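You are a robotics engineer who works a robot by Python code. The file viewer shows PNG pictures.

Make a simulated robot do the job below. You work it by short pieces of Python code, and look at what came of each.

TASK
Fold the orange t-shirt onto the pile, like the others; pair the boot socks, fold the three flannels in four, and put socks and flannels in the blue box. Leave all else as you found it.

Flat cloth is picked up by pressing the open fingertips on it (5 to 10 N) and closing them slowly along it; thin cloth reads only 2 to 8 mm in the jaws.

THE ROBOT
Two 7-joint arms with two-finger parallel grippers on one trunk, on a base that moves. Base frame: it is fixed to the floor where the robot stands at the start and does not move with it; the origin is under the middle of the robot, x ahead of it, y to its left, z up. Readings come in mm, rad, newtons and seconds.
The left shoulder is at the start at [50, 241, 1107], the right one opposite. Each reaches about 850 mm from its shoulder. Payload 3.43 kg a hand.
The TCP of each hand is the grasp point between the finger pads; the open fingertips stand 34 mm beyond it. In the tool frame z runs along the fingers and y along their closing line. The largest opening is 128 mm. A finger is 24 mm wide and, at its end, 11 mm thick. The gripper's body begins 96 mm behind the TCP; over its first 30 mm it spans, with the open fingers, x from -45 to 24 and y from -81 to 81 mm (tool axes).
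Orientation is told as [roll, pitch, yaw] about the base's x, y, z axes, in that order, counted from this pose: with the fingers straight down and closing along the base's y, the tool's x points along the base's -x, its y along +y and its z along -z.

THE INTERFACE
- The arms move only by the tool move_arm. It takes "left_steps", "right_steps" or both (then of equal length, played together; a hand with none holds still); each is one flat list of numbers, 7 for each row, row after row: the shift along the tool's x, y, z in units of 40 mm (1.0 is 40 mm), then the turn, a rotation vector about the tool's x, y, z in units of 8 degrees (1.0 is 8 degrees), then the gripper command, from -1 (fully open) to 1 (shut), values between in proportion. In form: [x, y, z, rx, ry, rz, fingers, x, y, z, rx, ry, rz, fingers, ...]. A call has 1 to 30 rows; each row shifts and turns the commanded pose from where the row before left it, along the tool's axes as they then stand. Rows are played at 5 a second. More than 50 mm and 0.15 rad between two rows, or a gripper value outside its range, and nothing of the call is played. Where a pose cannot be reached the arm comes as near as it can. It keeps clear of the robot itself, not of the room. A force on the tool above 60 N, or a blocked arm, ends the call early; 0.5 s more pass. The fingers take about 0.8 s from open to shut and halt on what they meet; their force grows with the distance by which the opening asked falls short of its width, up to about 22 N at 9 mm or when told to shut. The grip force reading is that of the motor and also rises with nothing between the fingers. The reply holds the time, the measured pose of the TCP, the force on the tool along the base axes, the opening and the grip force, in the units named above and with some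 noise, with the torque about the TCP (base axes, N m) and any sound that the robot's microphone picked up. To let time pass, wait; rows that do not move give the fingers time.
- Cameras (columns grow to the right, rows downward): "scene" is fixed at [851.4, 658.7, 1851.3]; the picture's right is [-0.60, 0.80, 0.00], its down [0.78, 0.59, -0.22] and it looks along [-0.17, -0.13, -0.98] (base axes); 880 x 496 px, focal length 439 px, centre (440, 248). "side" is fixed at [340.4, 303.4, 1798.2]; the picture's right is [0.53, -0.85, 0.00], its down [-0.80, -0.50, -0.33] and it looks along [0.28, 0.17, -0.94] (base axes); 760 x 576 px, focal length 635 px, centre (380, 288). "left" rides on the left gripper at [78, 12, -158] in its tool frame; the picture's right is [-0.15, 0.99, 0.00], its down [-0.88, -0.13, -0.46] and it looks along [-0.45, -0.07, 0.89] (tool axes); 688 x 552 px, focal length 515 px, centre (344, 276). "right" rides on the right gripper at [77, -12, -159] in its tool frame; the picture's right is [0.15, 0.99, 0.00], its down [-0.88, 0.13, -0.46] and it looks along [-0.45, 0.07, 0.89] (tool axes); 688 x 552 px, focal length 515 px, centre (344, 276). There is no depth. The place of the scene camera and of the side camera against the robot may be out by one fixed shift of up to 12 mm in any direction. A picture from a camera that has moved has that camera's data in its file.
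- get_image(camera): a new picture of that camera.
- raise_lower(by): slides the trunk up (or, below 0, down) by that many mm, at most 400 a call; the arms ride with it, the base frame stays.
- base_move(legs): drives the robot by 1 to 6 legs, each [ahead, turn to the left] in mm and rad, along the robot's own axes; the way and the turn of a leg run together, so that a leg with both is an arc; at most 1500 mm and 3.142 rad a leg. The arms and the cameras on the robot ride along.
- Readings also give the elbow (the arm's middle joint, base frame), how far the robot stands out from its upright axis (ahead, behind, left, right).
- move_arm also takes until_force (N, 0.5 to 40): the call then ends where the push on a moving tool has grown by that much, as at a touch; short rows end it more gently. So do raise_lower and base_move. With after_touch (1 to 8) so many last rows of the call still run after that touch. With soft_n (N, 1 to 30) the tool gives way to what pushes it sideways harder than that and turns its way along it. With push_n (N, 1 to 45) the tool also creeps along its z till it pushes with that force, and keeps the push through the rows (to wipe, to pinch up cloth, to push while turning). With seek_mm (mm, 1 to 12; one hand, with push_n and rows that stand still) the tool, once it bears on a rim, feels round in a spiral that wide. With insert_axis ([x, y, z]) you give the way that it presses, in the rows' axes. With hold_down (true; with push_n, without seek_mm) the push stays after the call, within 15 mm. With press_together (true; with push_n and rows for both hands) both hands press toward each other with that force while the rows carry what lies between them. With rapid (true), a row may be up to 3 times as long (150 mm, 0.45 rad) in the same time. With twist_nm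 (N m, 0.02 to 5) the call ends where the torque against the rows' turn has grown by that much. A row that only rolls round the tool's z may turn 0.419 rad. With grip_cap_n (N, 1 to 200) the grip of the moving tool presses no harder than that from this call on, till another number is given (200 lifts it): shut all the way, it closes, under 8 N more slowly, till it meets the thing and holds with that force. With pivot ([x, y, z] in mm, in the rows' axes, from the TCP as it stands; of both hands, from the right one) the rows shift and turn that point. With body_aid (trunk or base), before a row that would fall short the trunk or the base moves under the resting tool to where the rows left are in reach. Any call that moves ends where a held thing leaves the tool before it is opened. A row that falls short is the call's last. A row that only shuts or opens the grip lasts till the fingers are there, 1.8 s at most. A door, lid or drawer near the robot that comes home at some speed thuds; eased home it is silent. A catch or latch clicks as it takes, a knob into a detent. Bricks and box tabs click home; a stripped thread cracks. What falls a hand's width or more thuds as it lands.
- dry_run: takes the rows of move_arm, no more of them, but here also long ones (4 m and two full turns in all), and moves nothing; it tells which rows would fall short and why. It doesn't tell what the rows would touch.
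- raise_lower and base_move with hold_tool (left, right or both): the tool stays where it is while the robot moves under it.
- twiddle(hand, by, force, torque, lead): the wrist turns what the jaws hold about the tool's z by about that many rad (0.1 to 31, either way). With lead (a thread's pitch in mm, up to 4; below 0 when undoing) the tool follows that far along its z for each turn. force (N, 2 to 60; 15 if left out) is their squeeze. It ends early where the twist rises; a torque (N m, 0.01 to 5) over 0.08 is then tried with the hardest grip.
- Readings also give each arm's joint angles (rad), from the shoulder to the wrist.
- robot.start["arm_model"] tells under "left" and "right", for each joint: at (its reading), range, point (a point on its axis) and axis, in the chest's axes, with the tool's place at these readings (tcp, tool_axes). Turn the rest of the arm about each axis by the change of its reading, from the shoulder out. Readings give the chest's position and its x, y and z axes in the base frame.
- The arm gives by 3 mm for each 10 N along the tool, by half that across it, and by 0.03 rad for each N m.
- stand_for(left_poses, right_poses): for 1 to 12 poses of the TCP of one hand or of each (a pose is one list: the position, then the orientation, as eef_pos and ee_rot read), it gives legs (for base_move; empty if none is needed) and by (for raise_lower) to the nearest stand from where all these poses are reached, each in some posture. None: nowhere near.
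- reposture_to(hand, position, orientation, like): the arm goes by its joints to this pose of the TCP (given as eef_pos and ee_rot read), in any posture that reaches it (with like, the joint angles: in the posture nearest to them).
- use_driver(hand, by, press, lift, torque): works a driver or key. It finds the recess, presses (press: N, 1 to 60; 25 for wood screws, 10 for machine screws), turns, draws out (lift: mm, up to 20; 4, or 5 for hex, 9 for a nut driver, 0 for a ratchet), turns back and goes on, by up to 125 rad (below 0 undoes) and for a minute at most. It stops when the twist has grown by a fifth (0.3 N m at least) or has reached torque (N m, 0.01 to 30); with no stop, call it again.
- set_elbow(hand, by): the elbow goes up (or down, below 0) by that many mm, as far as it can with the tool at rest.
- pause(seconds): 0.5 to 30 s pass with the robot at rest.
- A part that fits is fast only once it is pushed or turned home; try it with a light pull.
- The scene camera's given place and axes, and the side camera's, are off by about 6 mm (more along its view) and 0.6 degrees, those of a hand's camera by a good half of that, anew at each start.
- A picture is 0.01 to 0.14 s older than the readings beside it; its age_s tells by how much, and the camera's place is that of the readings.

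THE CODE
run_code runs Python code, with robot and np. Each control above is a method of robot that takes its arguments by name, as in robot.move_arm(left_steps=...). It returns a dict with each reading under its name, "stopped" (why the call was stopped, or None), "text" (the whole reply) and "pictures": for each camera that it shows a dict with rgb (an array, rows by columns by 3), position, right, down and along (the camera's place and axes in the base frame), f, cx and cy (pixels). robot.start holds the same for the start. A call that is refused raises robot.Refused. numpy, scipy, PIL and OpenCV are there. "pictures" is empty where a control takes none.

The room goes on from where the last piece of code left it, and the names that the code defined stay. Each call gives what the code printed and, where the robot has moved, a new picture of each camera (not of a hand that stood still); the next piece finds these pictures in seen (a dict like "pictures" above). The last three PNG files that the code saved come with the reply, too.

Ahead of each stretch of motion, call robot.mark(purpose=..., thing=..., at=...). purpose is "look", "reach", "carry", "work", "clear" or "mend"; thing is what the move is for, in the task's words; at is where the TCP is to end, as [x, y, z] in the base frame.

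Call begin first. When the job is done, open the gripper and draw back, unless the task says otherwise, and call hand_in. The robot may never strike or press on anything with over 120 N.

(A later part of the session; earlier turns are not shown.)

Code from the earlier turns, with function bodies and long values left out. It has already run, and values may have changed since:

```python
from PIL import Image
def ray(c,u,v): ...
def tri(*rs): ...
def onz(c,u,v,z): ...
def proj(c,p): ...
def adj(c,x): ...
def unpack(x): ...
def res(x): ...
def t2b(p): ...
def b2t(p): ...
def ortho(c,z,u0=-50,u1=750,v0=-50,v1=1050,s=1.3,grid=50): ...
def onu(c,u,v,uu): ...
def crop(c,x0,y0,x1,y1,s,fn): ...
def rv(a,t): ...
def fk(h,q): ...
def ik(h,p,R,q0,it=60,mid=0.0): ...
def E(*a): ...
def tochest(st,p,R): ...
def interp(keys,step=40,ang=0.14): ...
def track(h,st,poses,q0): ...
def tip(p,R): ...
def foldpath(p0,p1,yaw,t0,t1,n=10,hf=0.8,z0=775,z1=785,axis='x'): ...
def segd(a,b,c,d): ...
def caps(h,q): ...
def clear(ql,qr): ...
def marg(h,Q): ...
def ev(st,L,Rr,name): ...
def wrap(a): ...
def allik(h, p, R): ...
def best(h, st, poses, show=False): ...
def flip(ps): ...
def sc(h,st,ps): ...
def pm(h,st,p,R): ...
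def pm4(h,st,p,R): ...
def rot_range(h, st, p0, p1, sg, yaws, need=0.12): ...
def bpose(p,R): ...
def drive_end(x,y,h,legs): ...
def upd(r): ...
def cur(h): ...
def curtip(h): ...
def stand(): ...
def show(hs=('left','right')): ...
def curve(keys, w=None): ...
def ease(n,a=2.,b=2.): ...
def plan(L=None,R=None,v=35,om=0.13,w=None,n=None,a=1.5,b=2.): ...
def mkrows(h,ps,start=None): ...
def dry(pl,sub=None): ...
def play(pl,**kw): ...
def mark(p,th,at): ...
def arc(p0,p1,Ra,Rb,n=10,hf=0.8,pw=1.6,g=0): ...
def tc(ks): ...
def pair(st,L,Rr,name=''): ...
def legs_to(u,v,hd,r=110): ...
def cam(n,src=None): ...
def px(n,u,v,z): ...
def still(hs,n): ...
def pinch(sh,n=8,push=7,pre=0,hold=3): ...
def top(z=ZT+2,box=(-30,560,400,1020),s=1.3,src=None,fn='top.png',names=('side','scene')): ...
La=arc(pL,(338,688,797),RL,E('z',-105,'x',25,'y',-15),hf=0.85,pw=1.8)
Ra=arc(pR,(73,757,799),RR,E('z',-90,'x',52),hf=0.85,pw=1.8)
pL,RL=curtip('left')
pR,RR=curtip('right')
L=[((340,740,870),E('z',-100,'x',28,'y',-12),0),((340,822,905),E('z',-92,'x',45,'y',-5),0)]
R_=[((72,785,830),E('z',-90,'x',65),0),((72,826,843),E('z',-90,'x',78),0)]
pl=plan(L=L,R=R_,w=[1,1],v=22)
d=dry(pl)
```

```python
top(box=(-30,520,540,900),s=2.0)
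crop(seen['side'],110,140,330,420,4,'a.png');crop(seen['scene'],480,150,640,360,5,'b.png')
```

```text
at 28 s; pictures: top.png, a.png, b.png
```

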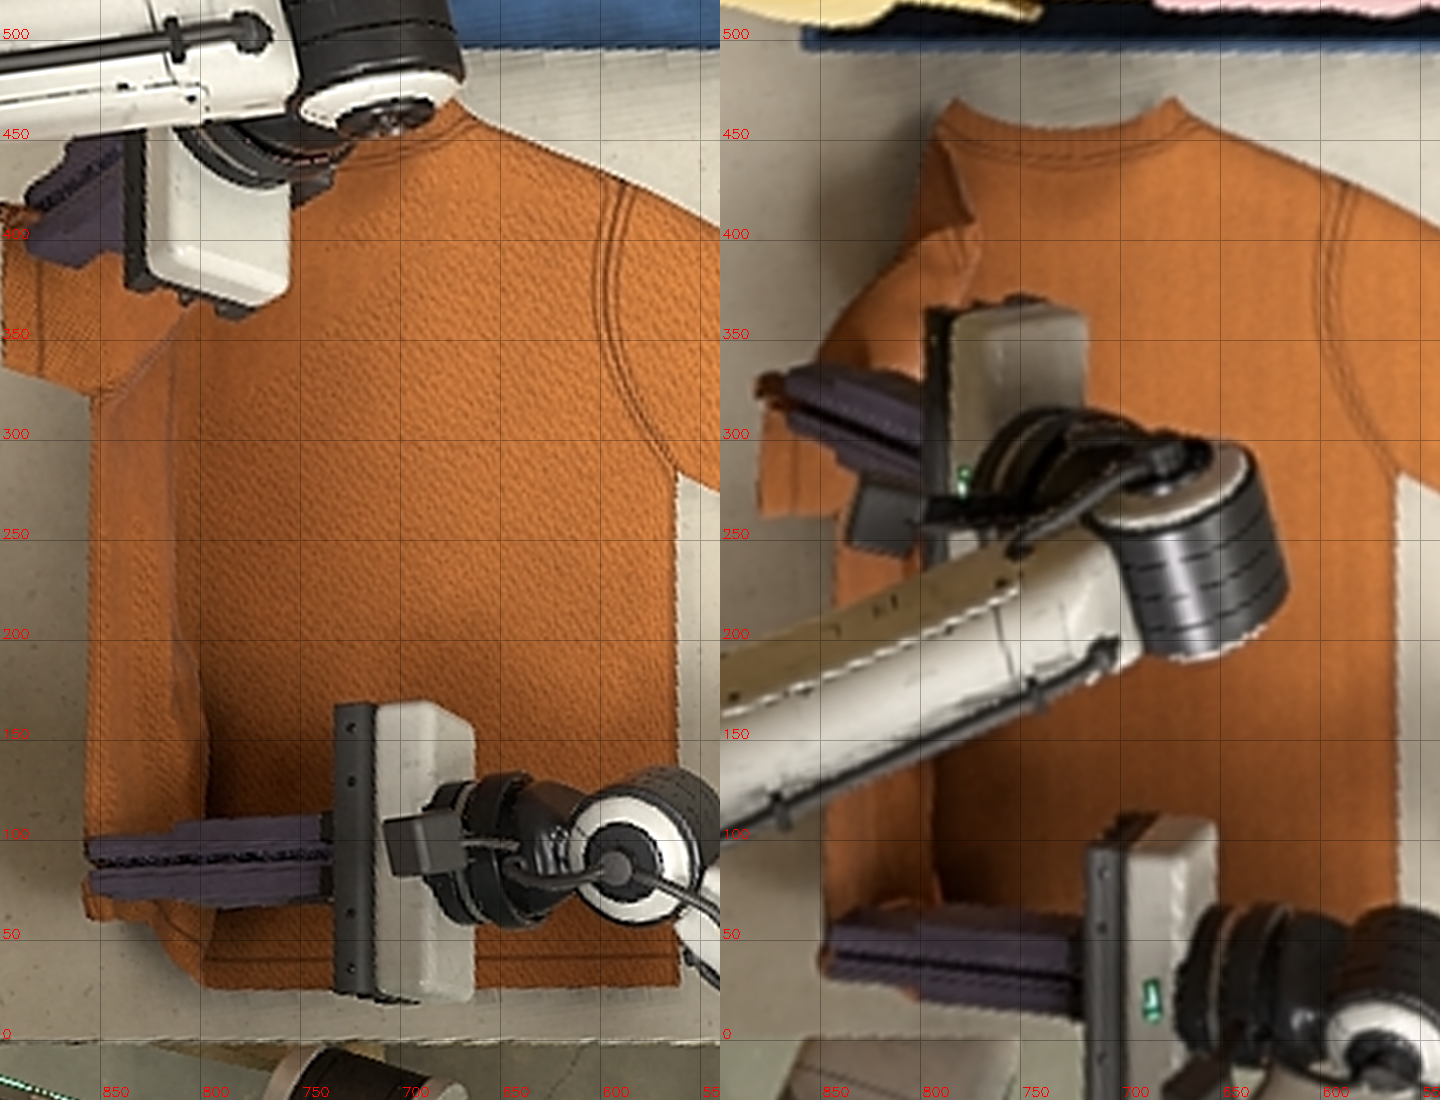

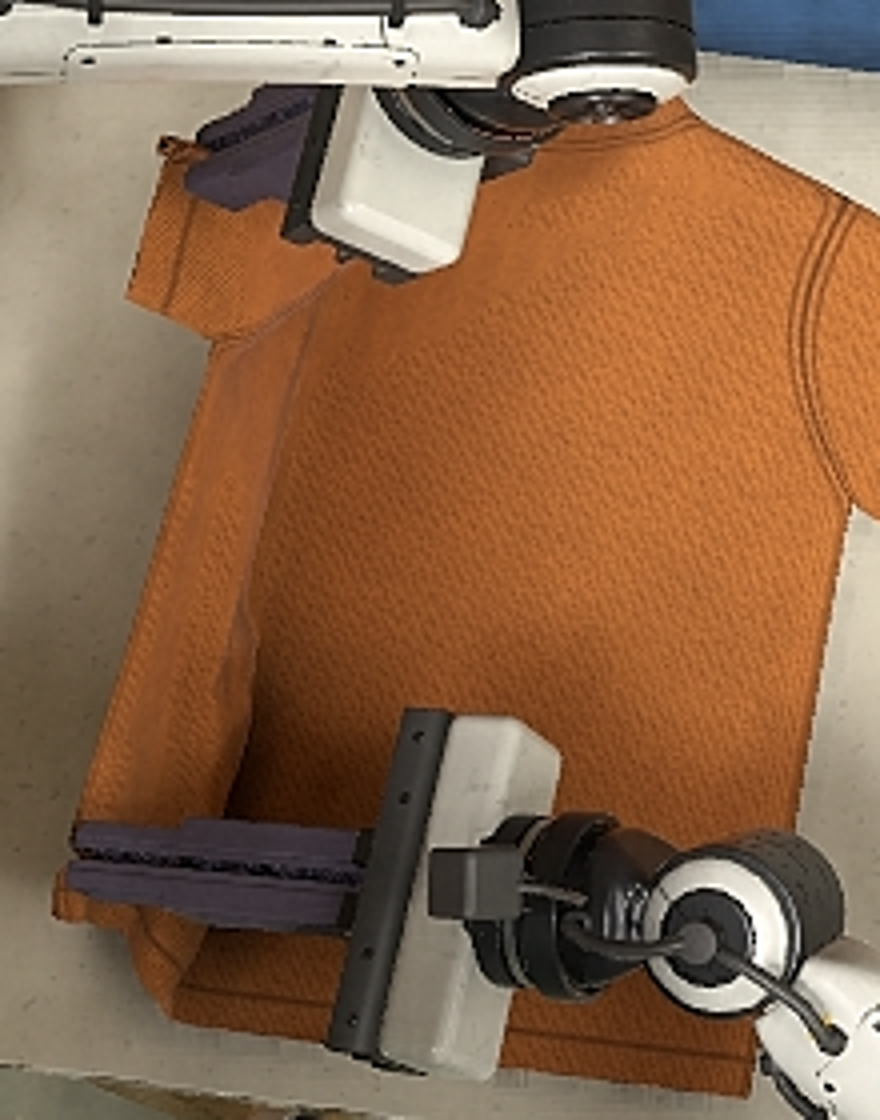

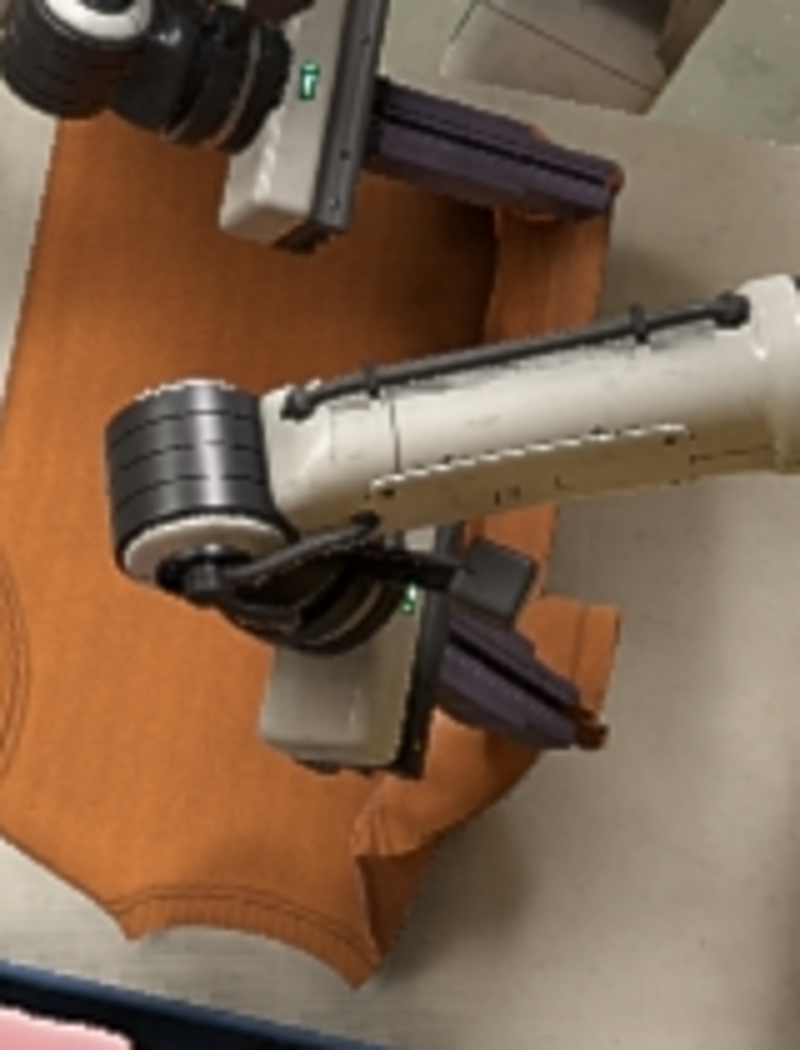

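```python
def rr2(h,st,p0,p1,sg,yaws,need=0.1):
    bst=(-99,)
    for yw in yaws:
        for l in(0,15,30,-15):
            s=pm4(h,st,[*p0,783],E('y',-l,'z',yw))
            for t in(60,45,30,15,0):
                e=np.max([pm4(h,st,[*p1,800],E('z',y2,'x',sg*t,'y',-l2)) for l2 in(0,20) for y2 in (0,-yw/2)],0)
                m=np.minimum(s,e)
                if m.max()>need:
                    if t>bst[0]: bst=(t,l,yw,round(float(m.max()),2))
                    break
    return bst
for st in[(-195,v,hd,1090) for v,hd in[(757,-18),(757,-8),(757,0),(757,10),(757,20),(800,-18),(800,-10),(830,-18),(830,-10),(700,15),(660,20)]]:
    print(st,'Lf Lsl/Rhem',rr2('left',st,(325,940),(325,690),1,(0,32)),rr2('right',st,(50,872),(50,762),1,(0,)),'Lhem/Rsl',rr2('left',st,(50,872),(50,762),1,(0,)),rr2('right',st,(325,940),(325,690),1,(0,32)),
     '\n      Rf Lsl/Rhem',rr2('left',st,(325,520),(325,770),-1,(0,-32)),rr2('right',st,(50,587),(50,697),-1,(0,)),'Lhem/Rsl',rr2('left',st,(50,587),(50,697),-1,(0,)),rr2('right',st,(325,520),(325,770),-1,(0,-32)))
```

```text
(-195, 757, -18, 1090) Lf Lsl/Rhem (30, 0, 0, 0.3) (-99,) Lhem/Rsl (-99,) (-99,) 
      Rf Lsl/Rhem (60, 0, 0, 0.1) (15, 0, 0, 0.21) Lhem/Rsl (0, 0, 0, 0.27) (0, 0, 0, 0.17)
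(-195, 757, -8, 1090) Lf Lsl/Rhem (30, 0, 0, 0.1) (60, 0, 0, 0.11) Lhem/Rsl (30, -15, 0, 0.13) (-99,) 
      Rf Lsl/Rhem (60, 30, -32, 0.28) (30, -15, 0, 0.19) Lhem/Rsl (15, 0, 0, 0.18) (15, 0, 0, 0.17)
(-195, 757, 0, 1090) Lf Lsl/Rhem (15, 0, 0, 0.17) (15, 0, 0, 0.13) Lhem/Rsl (30, -15, 0, 0.15) (60, 30, 32, 0.28) 
      Rf Lsl/Rhem (-99,) (30, -15, 0, 0.18) Lhem/Rsl (-99,) (30, 0, 0, 0.11)
(-195, 757, 10, 1090) Lf Lsl/Rhem (0, 0, 0, 0.18) (0, 0, 0, 0.19) Lhem/Rsl (15, 0, 0, 0.17) (60, 15, 0, 0.24) 
      Rf Lsl/Rhem (-99,) (-99,) Lhem/Rsl (-99,) (30, 0, 0, 0.3)
(-195, 757, 20, 1090) Lf Lsl/Rhem (-99,) (-99,) Lhem/Rsl (0, 0, 0, 0.31) (60, 0, 0, 0.45) 
      Rf Lsl/Rhem (-99,) (-99,) Lhem/Rsl (-99,) (45, 0, 0, 0.24)
(-195, 800, -18, 1090) Lf Lsl/Rhem (30, 0, 0, 0.18) (-99,) Lhem/Rsl (-99,) (-99,) 
      Rf Lsl/Rhem (60, 15, -32, 0.21) (30, 0, 0, 0.18) Lhem/Rsl (15, 0, 0, 0.18) (0, 0, 0, 0.3)
(-195, 800, -10, 1090) Lf Lsl/Rhem (15, 0, 0, 0.27) (60, 0, 0, 0.21) Lhem/Rsl (30, -15, 0, 0.18) (60, 30, 32, 0.2) 
      Rf Lsl/Rhem (60, 30, -32, 0.17) (30, -15, 0, 0.27) Lhem/Rsl (30, -15, 0, 0.1) (15, 0, 0, 0.27)
(-195, 830, -18, 1090) Lf Lsl/Rhem (15, 0, 0, 0.34) (60, 0, 0, 0.19) Lhem/Rsl (30, -15, 0, 0.13) (60, 30, 32, 0.12) 
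      Rf Lsl/Rhem (60, 30, -32, 0.26) (30, 0, 0, 0.17) Lhem/Rsl (15, 0, 0, 0.15) (15, 0, 0, 0.17)
(-195, 830, -10, 1090) Lf Lsl/Rhem (15, 0, 0, 0.15) (60, 0, 0, 0.23) Lhem/Rsl (30, -15, 0, 0.11) (60, 15, 32, 0.1) 
      Rf Lsl/Rhem (-99,) (45, -15, 0, 0.13) Lhem/Rsl (-99,) (30, 0, 0, 0.13)
(-195, 700, 15, 1090) Lf Lsl/Rhem (0, 0, 0, 0.25) (0, 0, 0, 0.3) Lhem/Rsl (30, 0, 0, 0.11) (60, 15, 0, 0.14) 
      Rf Lsl/Rhem (-99,) (-99,) Lhem/Rsl (-99,) (30, 0, 0, 0.24)
(-195, 660, 20, 1090) Lf Lsl/Rhem (0, 0, 0, 0.26) (15, 0, 0, 0.15) Lhem/Rsl (30, 0, 0, 0.15) (60, 15, 0, 0.1) 
      Rf Lsl/Rhem (-99,) (-99,) Lhem/Rsl (-99,) (30, 0, 0, 0.22)
at 28 s; pictures: none, as the robot has not moved
```

```python
def fresh(names=('side','scene')):
    d={}
    for n in names:
        r=robot.get_image(camera=n);d[n]=r['pictures'][n]
    return d
RL0=E('z',-58);RR0=E('z',-90,'x',14)
L=[((341,890,872),E('z',-75,'x',22),0),((341,935,815),E('z',-62,'x',5),0),((341,944,784),RL0,0)]
R_=[((73,858,822),E('z',-90,'x',48),0),((74,876,800),E('z',-90,'x',24),0),((75,878,786.5),RR0,0)]
pl=plan(L=L,R=R_,w=[1.2,1,.6],v=25)
for s in(.25,.5,.75,1,1):
    pl['left'].append((np.array([341,944,784.]),RL0,46*s));pl['right'].append((np.array([75-16*s,878,786.5]),RR0,46*s))
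d=dry(pl)
if 'fall short' not in d['text']:
    mark('mend','orange t-shirt',tip(*L[-1][:2])[0]);r=play(pl);show();top(box=(-30,520,440,1020),s=1.4,src=fresh())
```

```text
dry 17 rows: every row is in reach
["left joints allow a turn about the tool's z of: [2.967, -2.967]", "right joints allow a turn about the tool's z of: [2.967, -1.047]"]
miss {'left': [-0.5, -0.1, -0.1], 'right': [0.2, -0.1, -0.8]}
t 31.8 stopped None stand [-196.54  757.09  -17.95 1106.5 ]
  left tip [340.54 943.94 783.9 ] z [ 0.   -0.01 -1.  ] x [-0.53  0.85 -0.  ] F [ 0.25 -0.66  1.8 ] gap 45.4 gf 0.1 q [ 1.84  1.05 -2.09  1.74  1.66 -1.26 -0.06]
  right tip [ 59.16 877.86 785.72] z [ 0.    0.24 -0.97] x [0.01 0.97 0.24] F [3.74 0.52 1.3 ] gap 46.3 gf 0.1 q [ 1.37 -0.24 -1.64  1.76 -1.8   1.35  0.14]
at 32 s; pictures: scene, right, left, side, top.png
```

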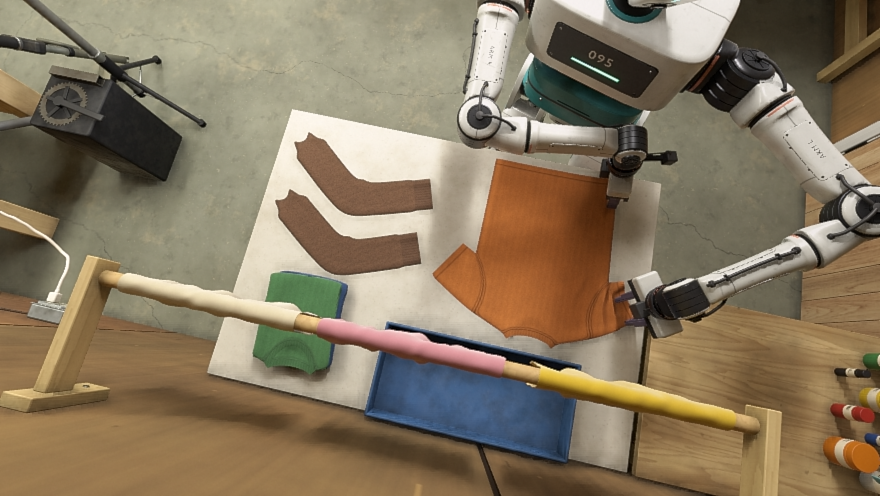

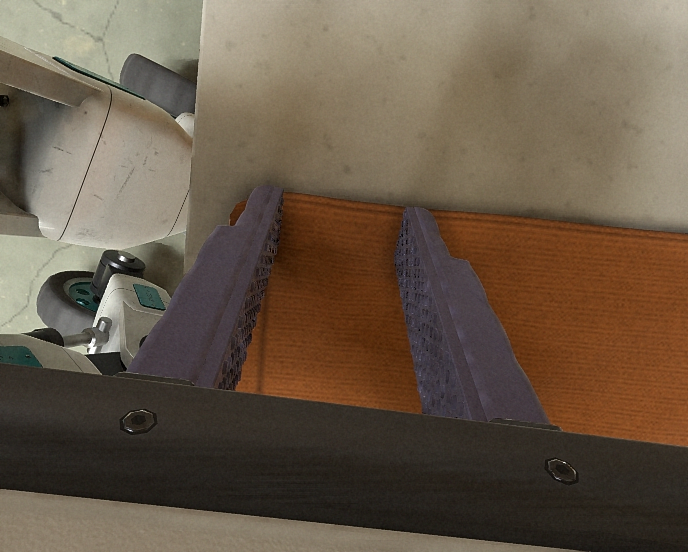

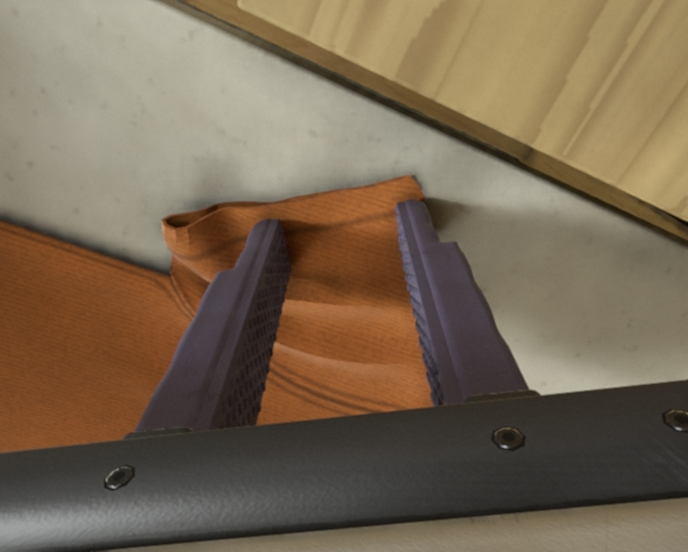

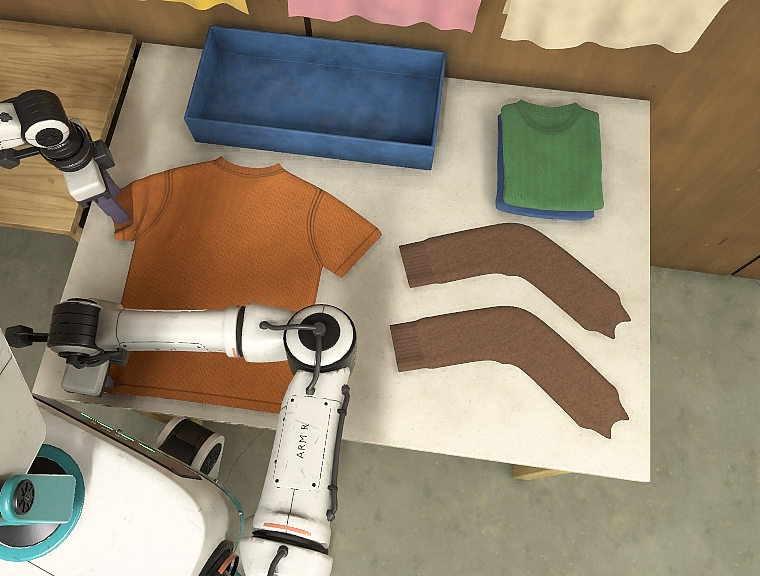

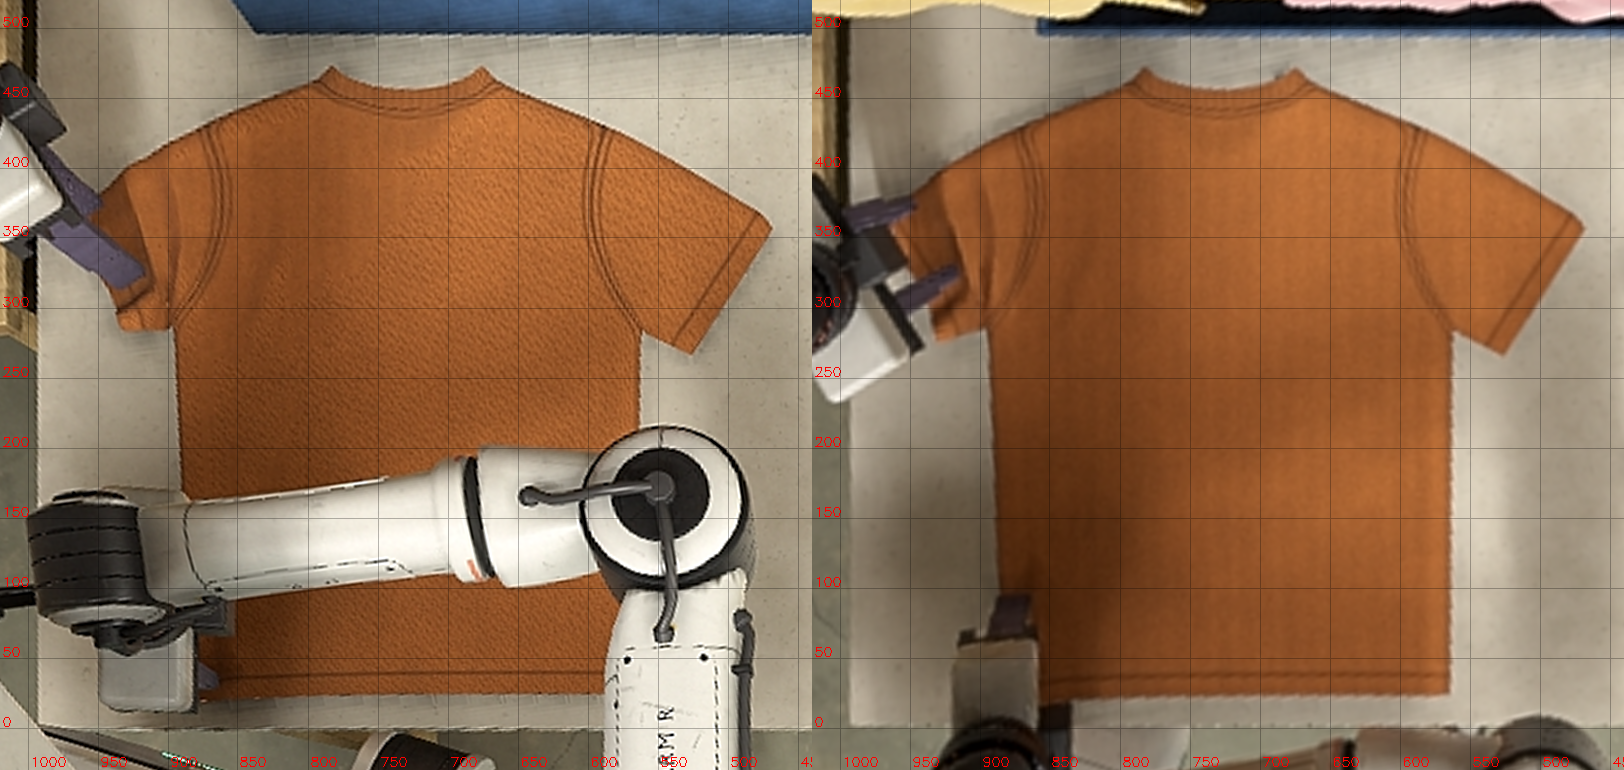

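```python
pL,RL=curtip('left');pR,RR=curtip('right')
st=list(stand());st[2]+=10
for yl in(0,20):
    pair(st,arc((330,950,783),(330,690,800),E('z',yl),E('x',30,'y',-20)),arc((50,878,783),(50,762,800),E(),E('x',60)),'Lf')
L=[(pL+[0,0,25],RL,46),((335,935,830),E('z',0),40)]
R_=[(pR+[0,0,25],RR,46),((58,868,826),E('z',-150,'x',12),40)]
pl=plan(L=L,R=R_,w=[1,3.5])
d=dry(pl)
if 'fall short' not in d['text']:
    mark('mend','orange t-shirt',tip(*L[-1][:2])[0]);play(pl)
    r=upd(robot.base_move(legs=[[0,float(np.radians(10.5))]],hold_tool='both'));show();top(box=(-30,520,440,1020),s=1.4,src=fresh())
```

```text
Lf {'left': [0.09, 0.09, 0.09, 0.09], 'right': [0.09, 0.09, 0.09, 0.09]} clear 75.64580848930208
Lf {'left': [0.09, 0.09, 0.09, 0.09], 'right': [0.09, 0.09, 0.09, 0.09]} clear 75.64580848930208
dry 12 rows: every row is in reach
["left joints allow a turn about the tool's z of: [4.014, -2.094]", "right joints allow a turn about the tool's z of: [1.745, -1.745]"]
miss {'left': [0.2, -0.8, 0.0], 'right': [0.0, 0.1, 0.2]}
t 37.4 stopped None stand [-204.54  750.48   -7.41 1105.7 ]
  left tip [335.06 934.08 829.5 ] z [-0.  0. -1.] x [-1. -0.  0.] F [0.75 0.21 1.  ] gap 39.5 gf 0.1 q [ 1.87  0.72 -2.03  1.57  1.8  -1.33  0.9 ]
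  right tip [ 57.93 867.83 826.36] z [-0.    0.21 -0.98] x [0.86 0.49 0.1 ] F [ 0.02  1.75 -0.3 ] gap 40.5 gf 0.0 q [ 1.39 -0.09 -1.5   1.91 -1.77  1.51  1.33]
at 37 s; pictures: scene, right, left, side, top.png
```

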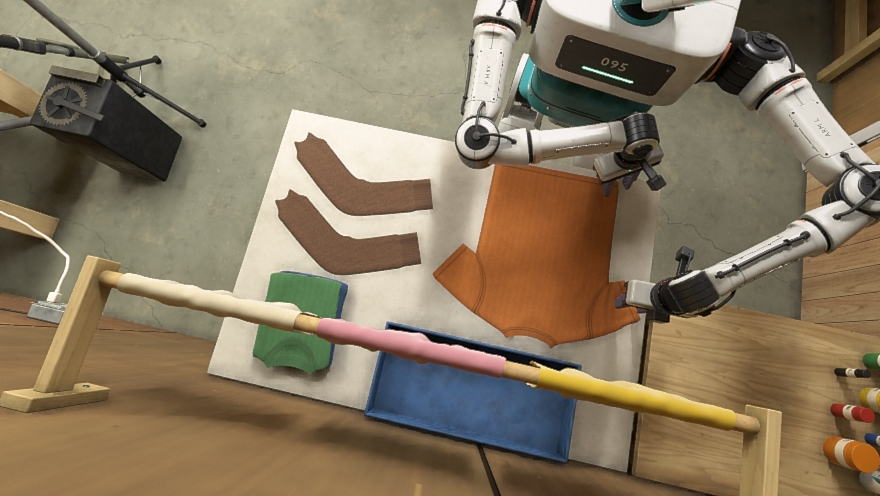

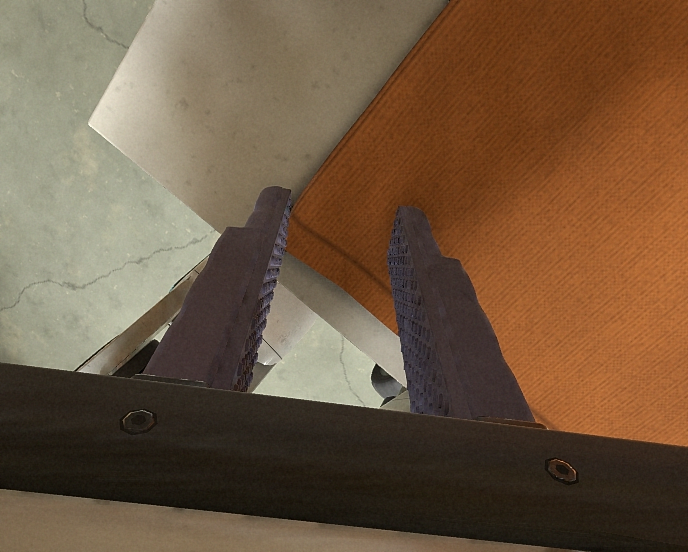

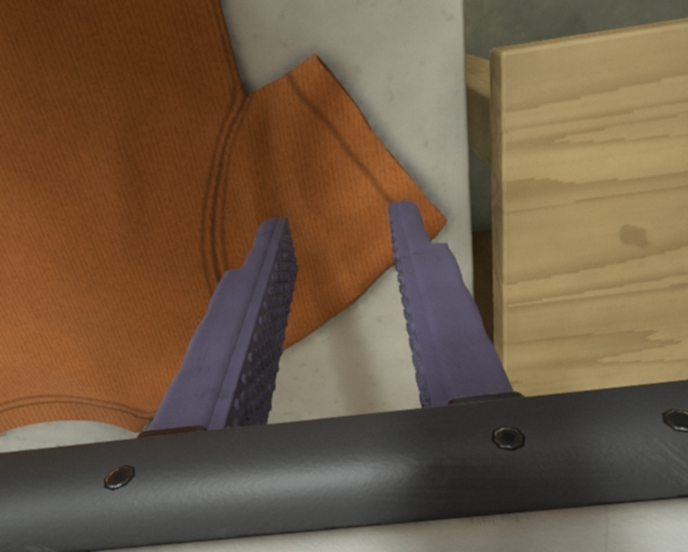

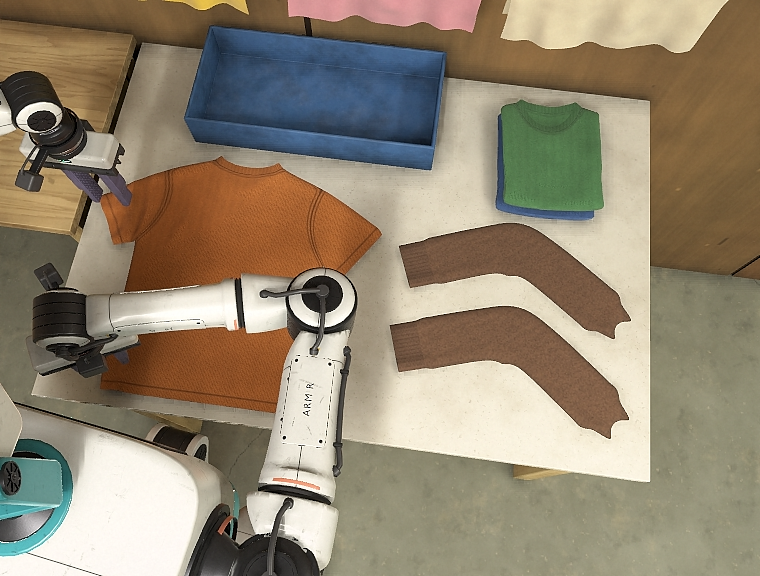

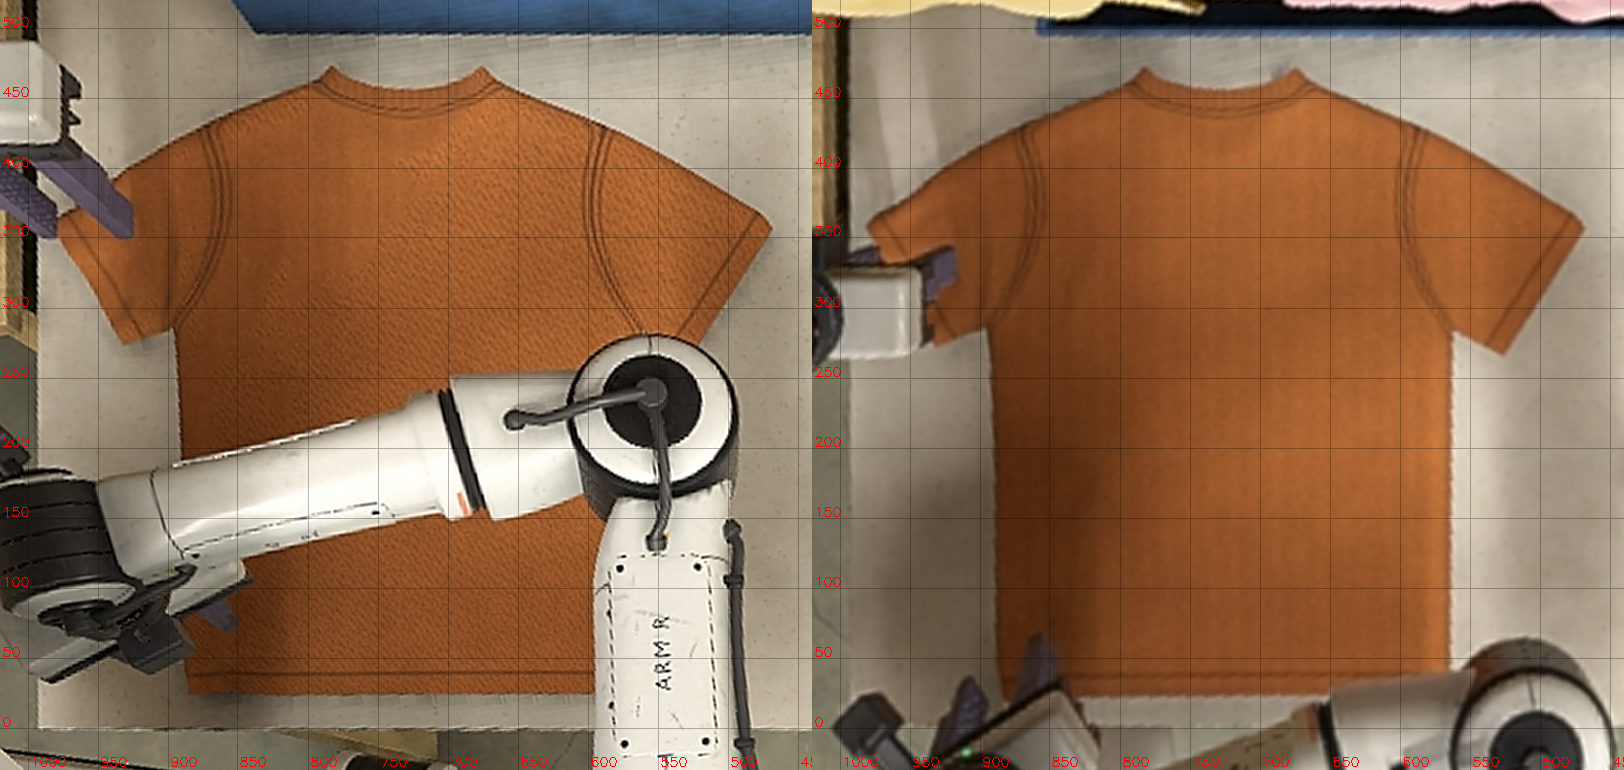

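```python
print(px('left',317,55,781),px('left',447,222,781))
def edge_pt(e,n,g,ov=3):
    n=np.array(n,float);n/=np.linalg.norm(n);return np.array(e,float)+n*(ov+g/2),n
cl,nl=edge_pt((324,960),(0.484,-0.875),32);cr,nr=edge_pt((43,886),(0,-1),32)
RL=E('z',29);RR=E('z',-180)
pl=plan(L=[((*cl,808),E('z',22),32),((*cl,785),RL,32)],R=[((*cr,806),E('z',-174,'x',2),32),((*cr,785),RR,32)],w=[2,1])
la=arc((*(cl+nl*13),783),(338,707,800),RL,E('z',-10,'x',30,'y',-20),hf=0.9,pw=2);ra=arc((*(cr+nr*13),783),(43,781,800),RR,E('z',-180,'x',58),hf=0.9,pw=2)
d=dry({'left':pl['left']+la,'right':pl['right']+ra})
```

```text
[272.11 931.77 781.  ] [357.05 983.02 781.  ]
dry 18 rows: every row is in reach
at 37 s; pictures: scene, side
```

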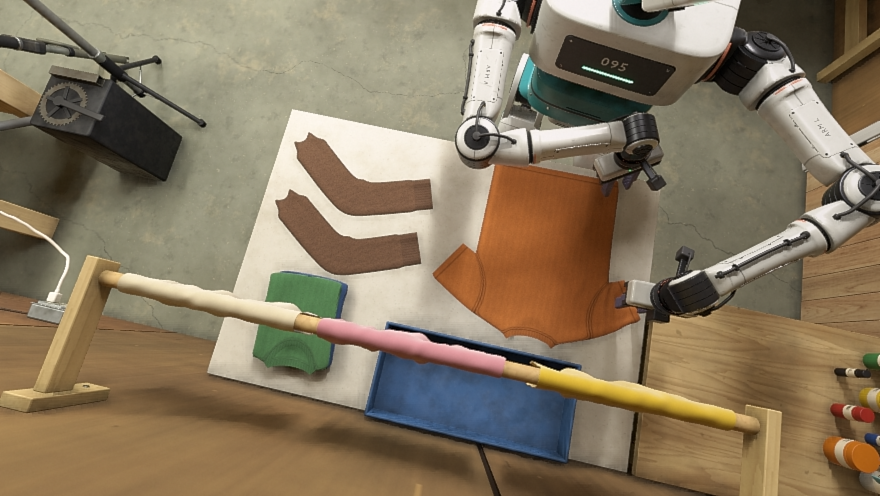

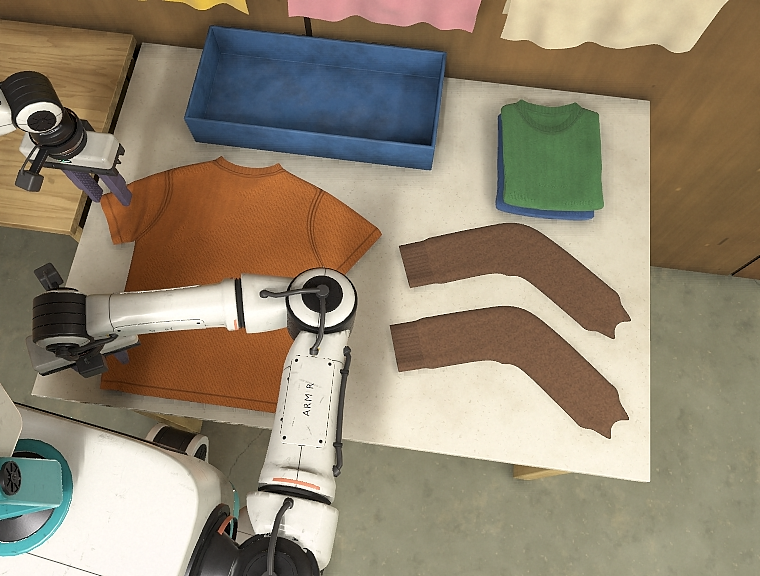

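```python
mark('reach','orange t-shirt',tip((*cl,782),RL)[0])
play(pl);play(still(['left','right'],4),push_n=7);show()
f=fresh(('left','right'));Image.fromarray(np.hstack([f['left']['rgb'],f['right']['rgb']])).save('pre.png')
pinch({'left':(*(nl*13),0),'right':(*(nr*13),0)},n=7);
```

```text
["left joints allow a turn about the tool's z of: [4.363, -1.745]", "right joints allow a turn about the tool's z of: [1.047, -2.967]"]
miss {'left': [-0.2, 0.7, -0.4], 'right': [-0.1, -0.2, 0.0]}
["left joints allow a turn about the tool's z of: [4.363, -1.745]", "right joints allow a turn about the tool's z of: [1.047, -2.618]"]
miss {'left': [0.1, -0.4, -2.1], 'right': [-0.2, -0.0, -2.8]}
t 40.0 stopped None stand [-204.54  750.48   -7.41 1105.4 ]
  left tip [333.17 943.69 782.5 ] z [ 0.  0. -1.] x [-0.87 -0.49 -0.  ] F [0.38 0.6  7.  ] gap 32.6 gf 0.1 q [ 1.81  0.73 -2.09  1.57  1.76 -1.22  1.4 ]
  right tip [ 42.75 866.81 782.2 ] z [ 0.01 -0.   -1.  ] x [1. 0. 0.] F [0.25 0.55 7.6 ] gap 32.3 gf 0.1 q [ 1.35 -0.28 -1.61  1.73 -1.78  1.63  1.88]
["left joints allow a turn about the tool's z of: [4.363, -1.745]", "right joints allow a turn about the tool's z of: [1.222, -2.618]"]
miss {'left': [0.2, -0.3, 0.1], 'right': [-0.5, 1.5, 0.2]}
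t 42.2 stopped None stand [-204.54  750.48   -7.41 1105.3 ]
  left tip [339.64 932.04 782.6 ] z [ 0. -0. -1.] x [-0.87 -0.49 -0.  ] F [-0.33  0.48  8.  ] gap 5.3 gf 2.0 q [ 1.8   0.7  -2.08  1.54  1.76 -1.22  1.41]
  right tip [ 42.22 855.27 782.4 ] z [ 0.01  0.   -1.  ] x [ 1. -0.  0.] F [1.56 3.24 5.5 ] gap 6.3 gf 4.1 q [ 1.35 -0.24 -1.61  1.78 -1.78  1.62  1.89]
at 42 s; pictures: scene, right, left, side, pre.png
```

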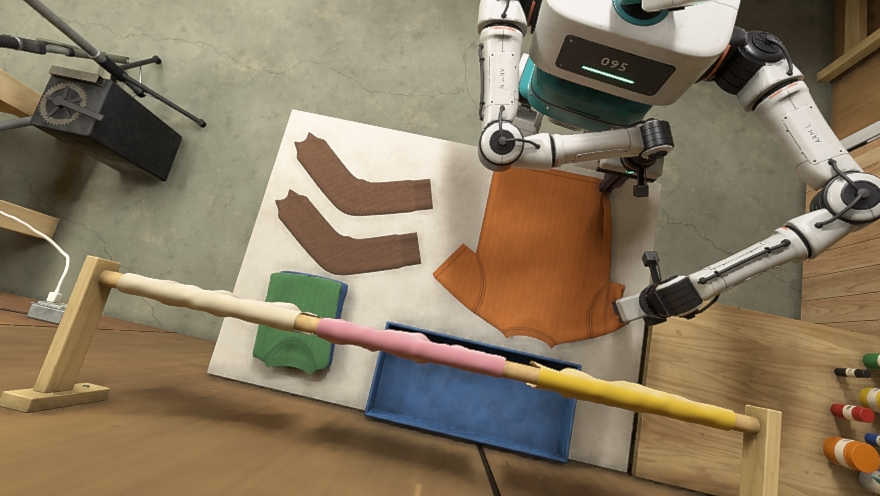

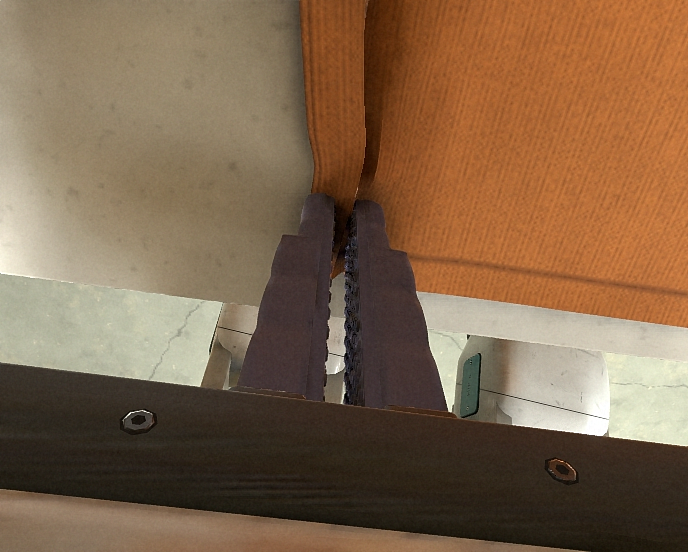

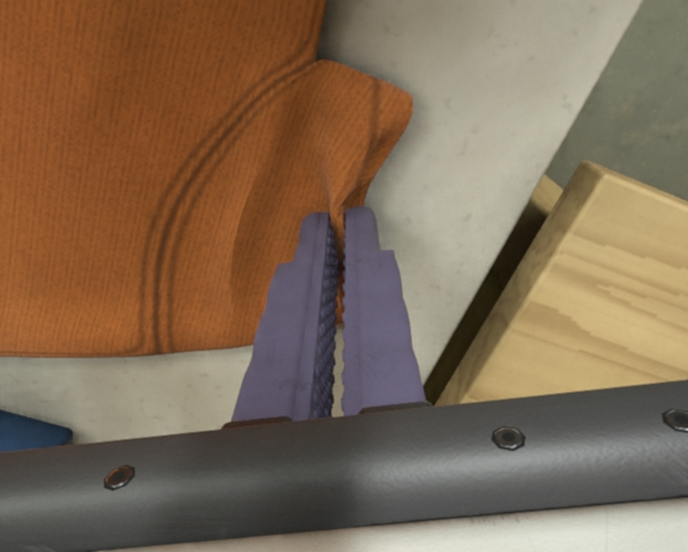

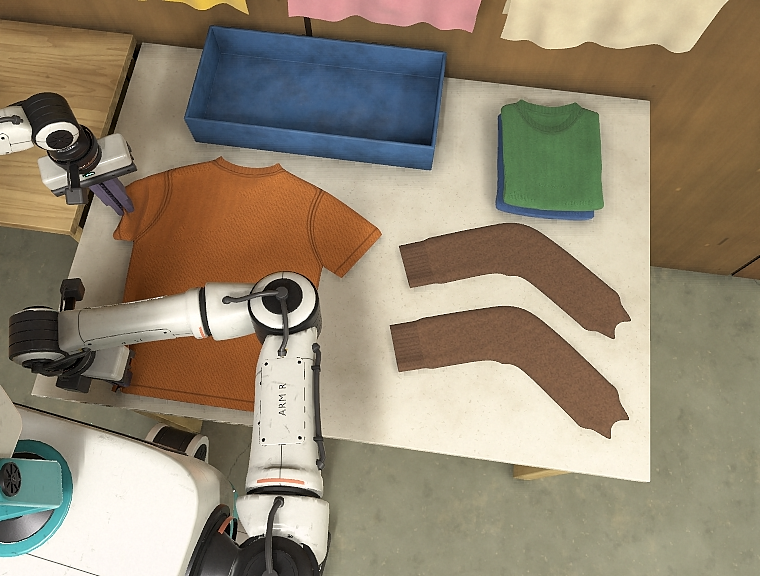

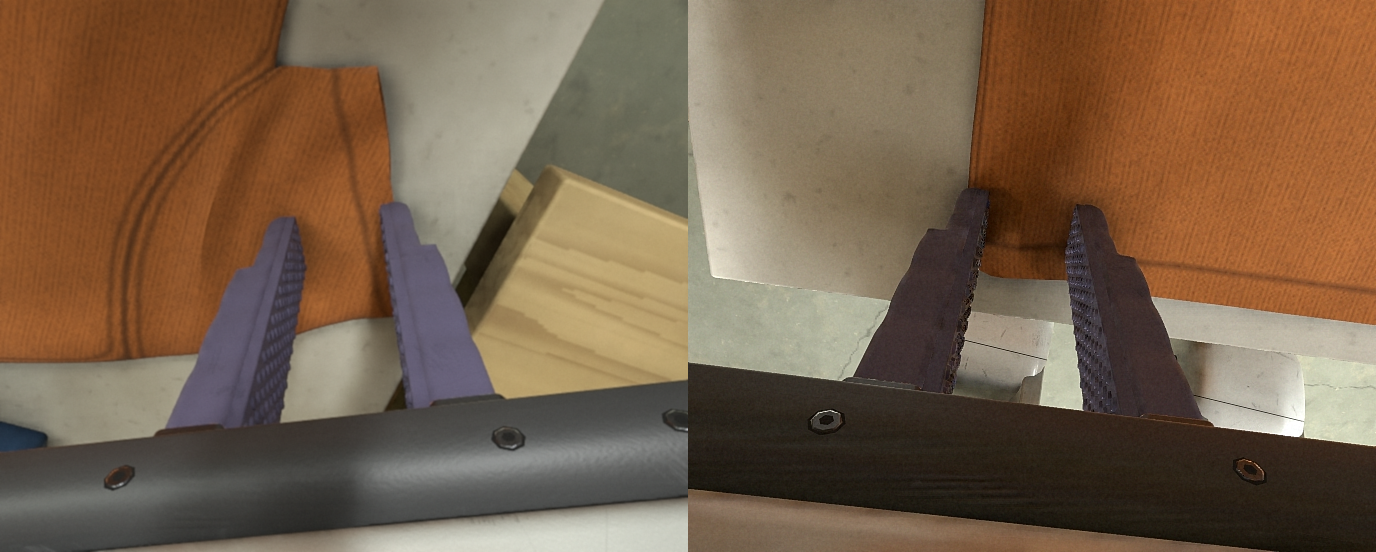

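```python
pL,RL=curtip('left');pR,RR=curtip('right')
La=arc(pL,(337,712,806),RL,E('z',-10,'x',30,'y',-18),hf=0.85,pw=2);Ra=arc(pR,(43,783,803),RR,E('z',-180,'x',58),hf=0.9,pw=2)
pl=plan(L=La[1:],R=Ra[1:],w=[1.5,1.2,1,1,1,1,1,1,1.2,1.5],v=22)
d=dry(pl)
if 'fall short' not in d['text']:
    mark('work','orange t-shirt',tip(*La[-1][:2])[0]);play(pl);show();top(box=(-30,520,540,900),s=2.0,src=fresh())
```

```text
dry 18 rows: every row is in reach
["left joints allow a turn about the tool's z of: [4.189, -1.745]", "right joints allow a turn about the tool's z of: [1.92, -5.411]"]
miss {'left': [-0.9, -0.5, -3.7], 'right': [1.3, -2.2, -3.7]}
t 46.8 stopped None stand [-204.54  750.48   -7.41 1105.3 ]
  left tip [336.06 711.55 802.33] z [ 0.26  0.5  -0.83] x [-0.96  0.16 -0.21] F [-1.11  0.94 -0.7 ] gap 3.5 gf 22.4 q [ 1.62 -0.3  -2.01  0.88  1.49 -1.68  1.19]
  right tip [ 44.32 780.77 799.29] z [-0.    0.85 -0.53] x [ 1.  0. -0.] F [ 0.93  2.32 -1.3 ] gap 3.8 gf 22.0 q [ 0.86  0.87 -1.49  2.31 -1.8   0.58  1.08]
at 47 s; pictures: scene, right, left, side, top.png
```

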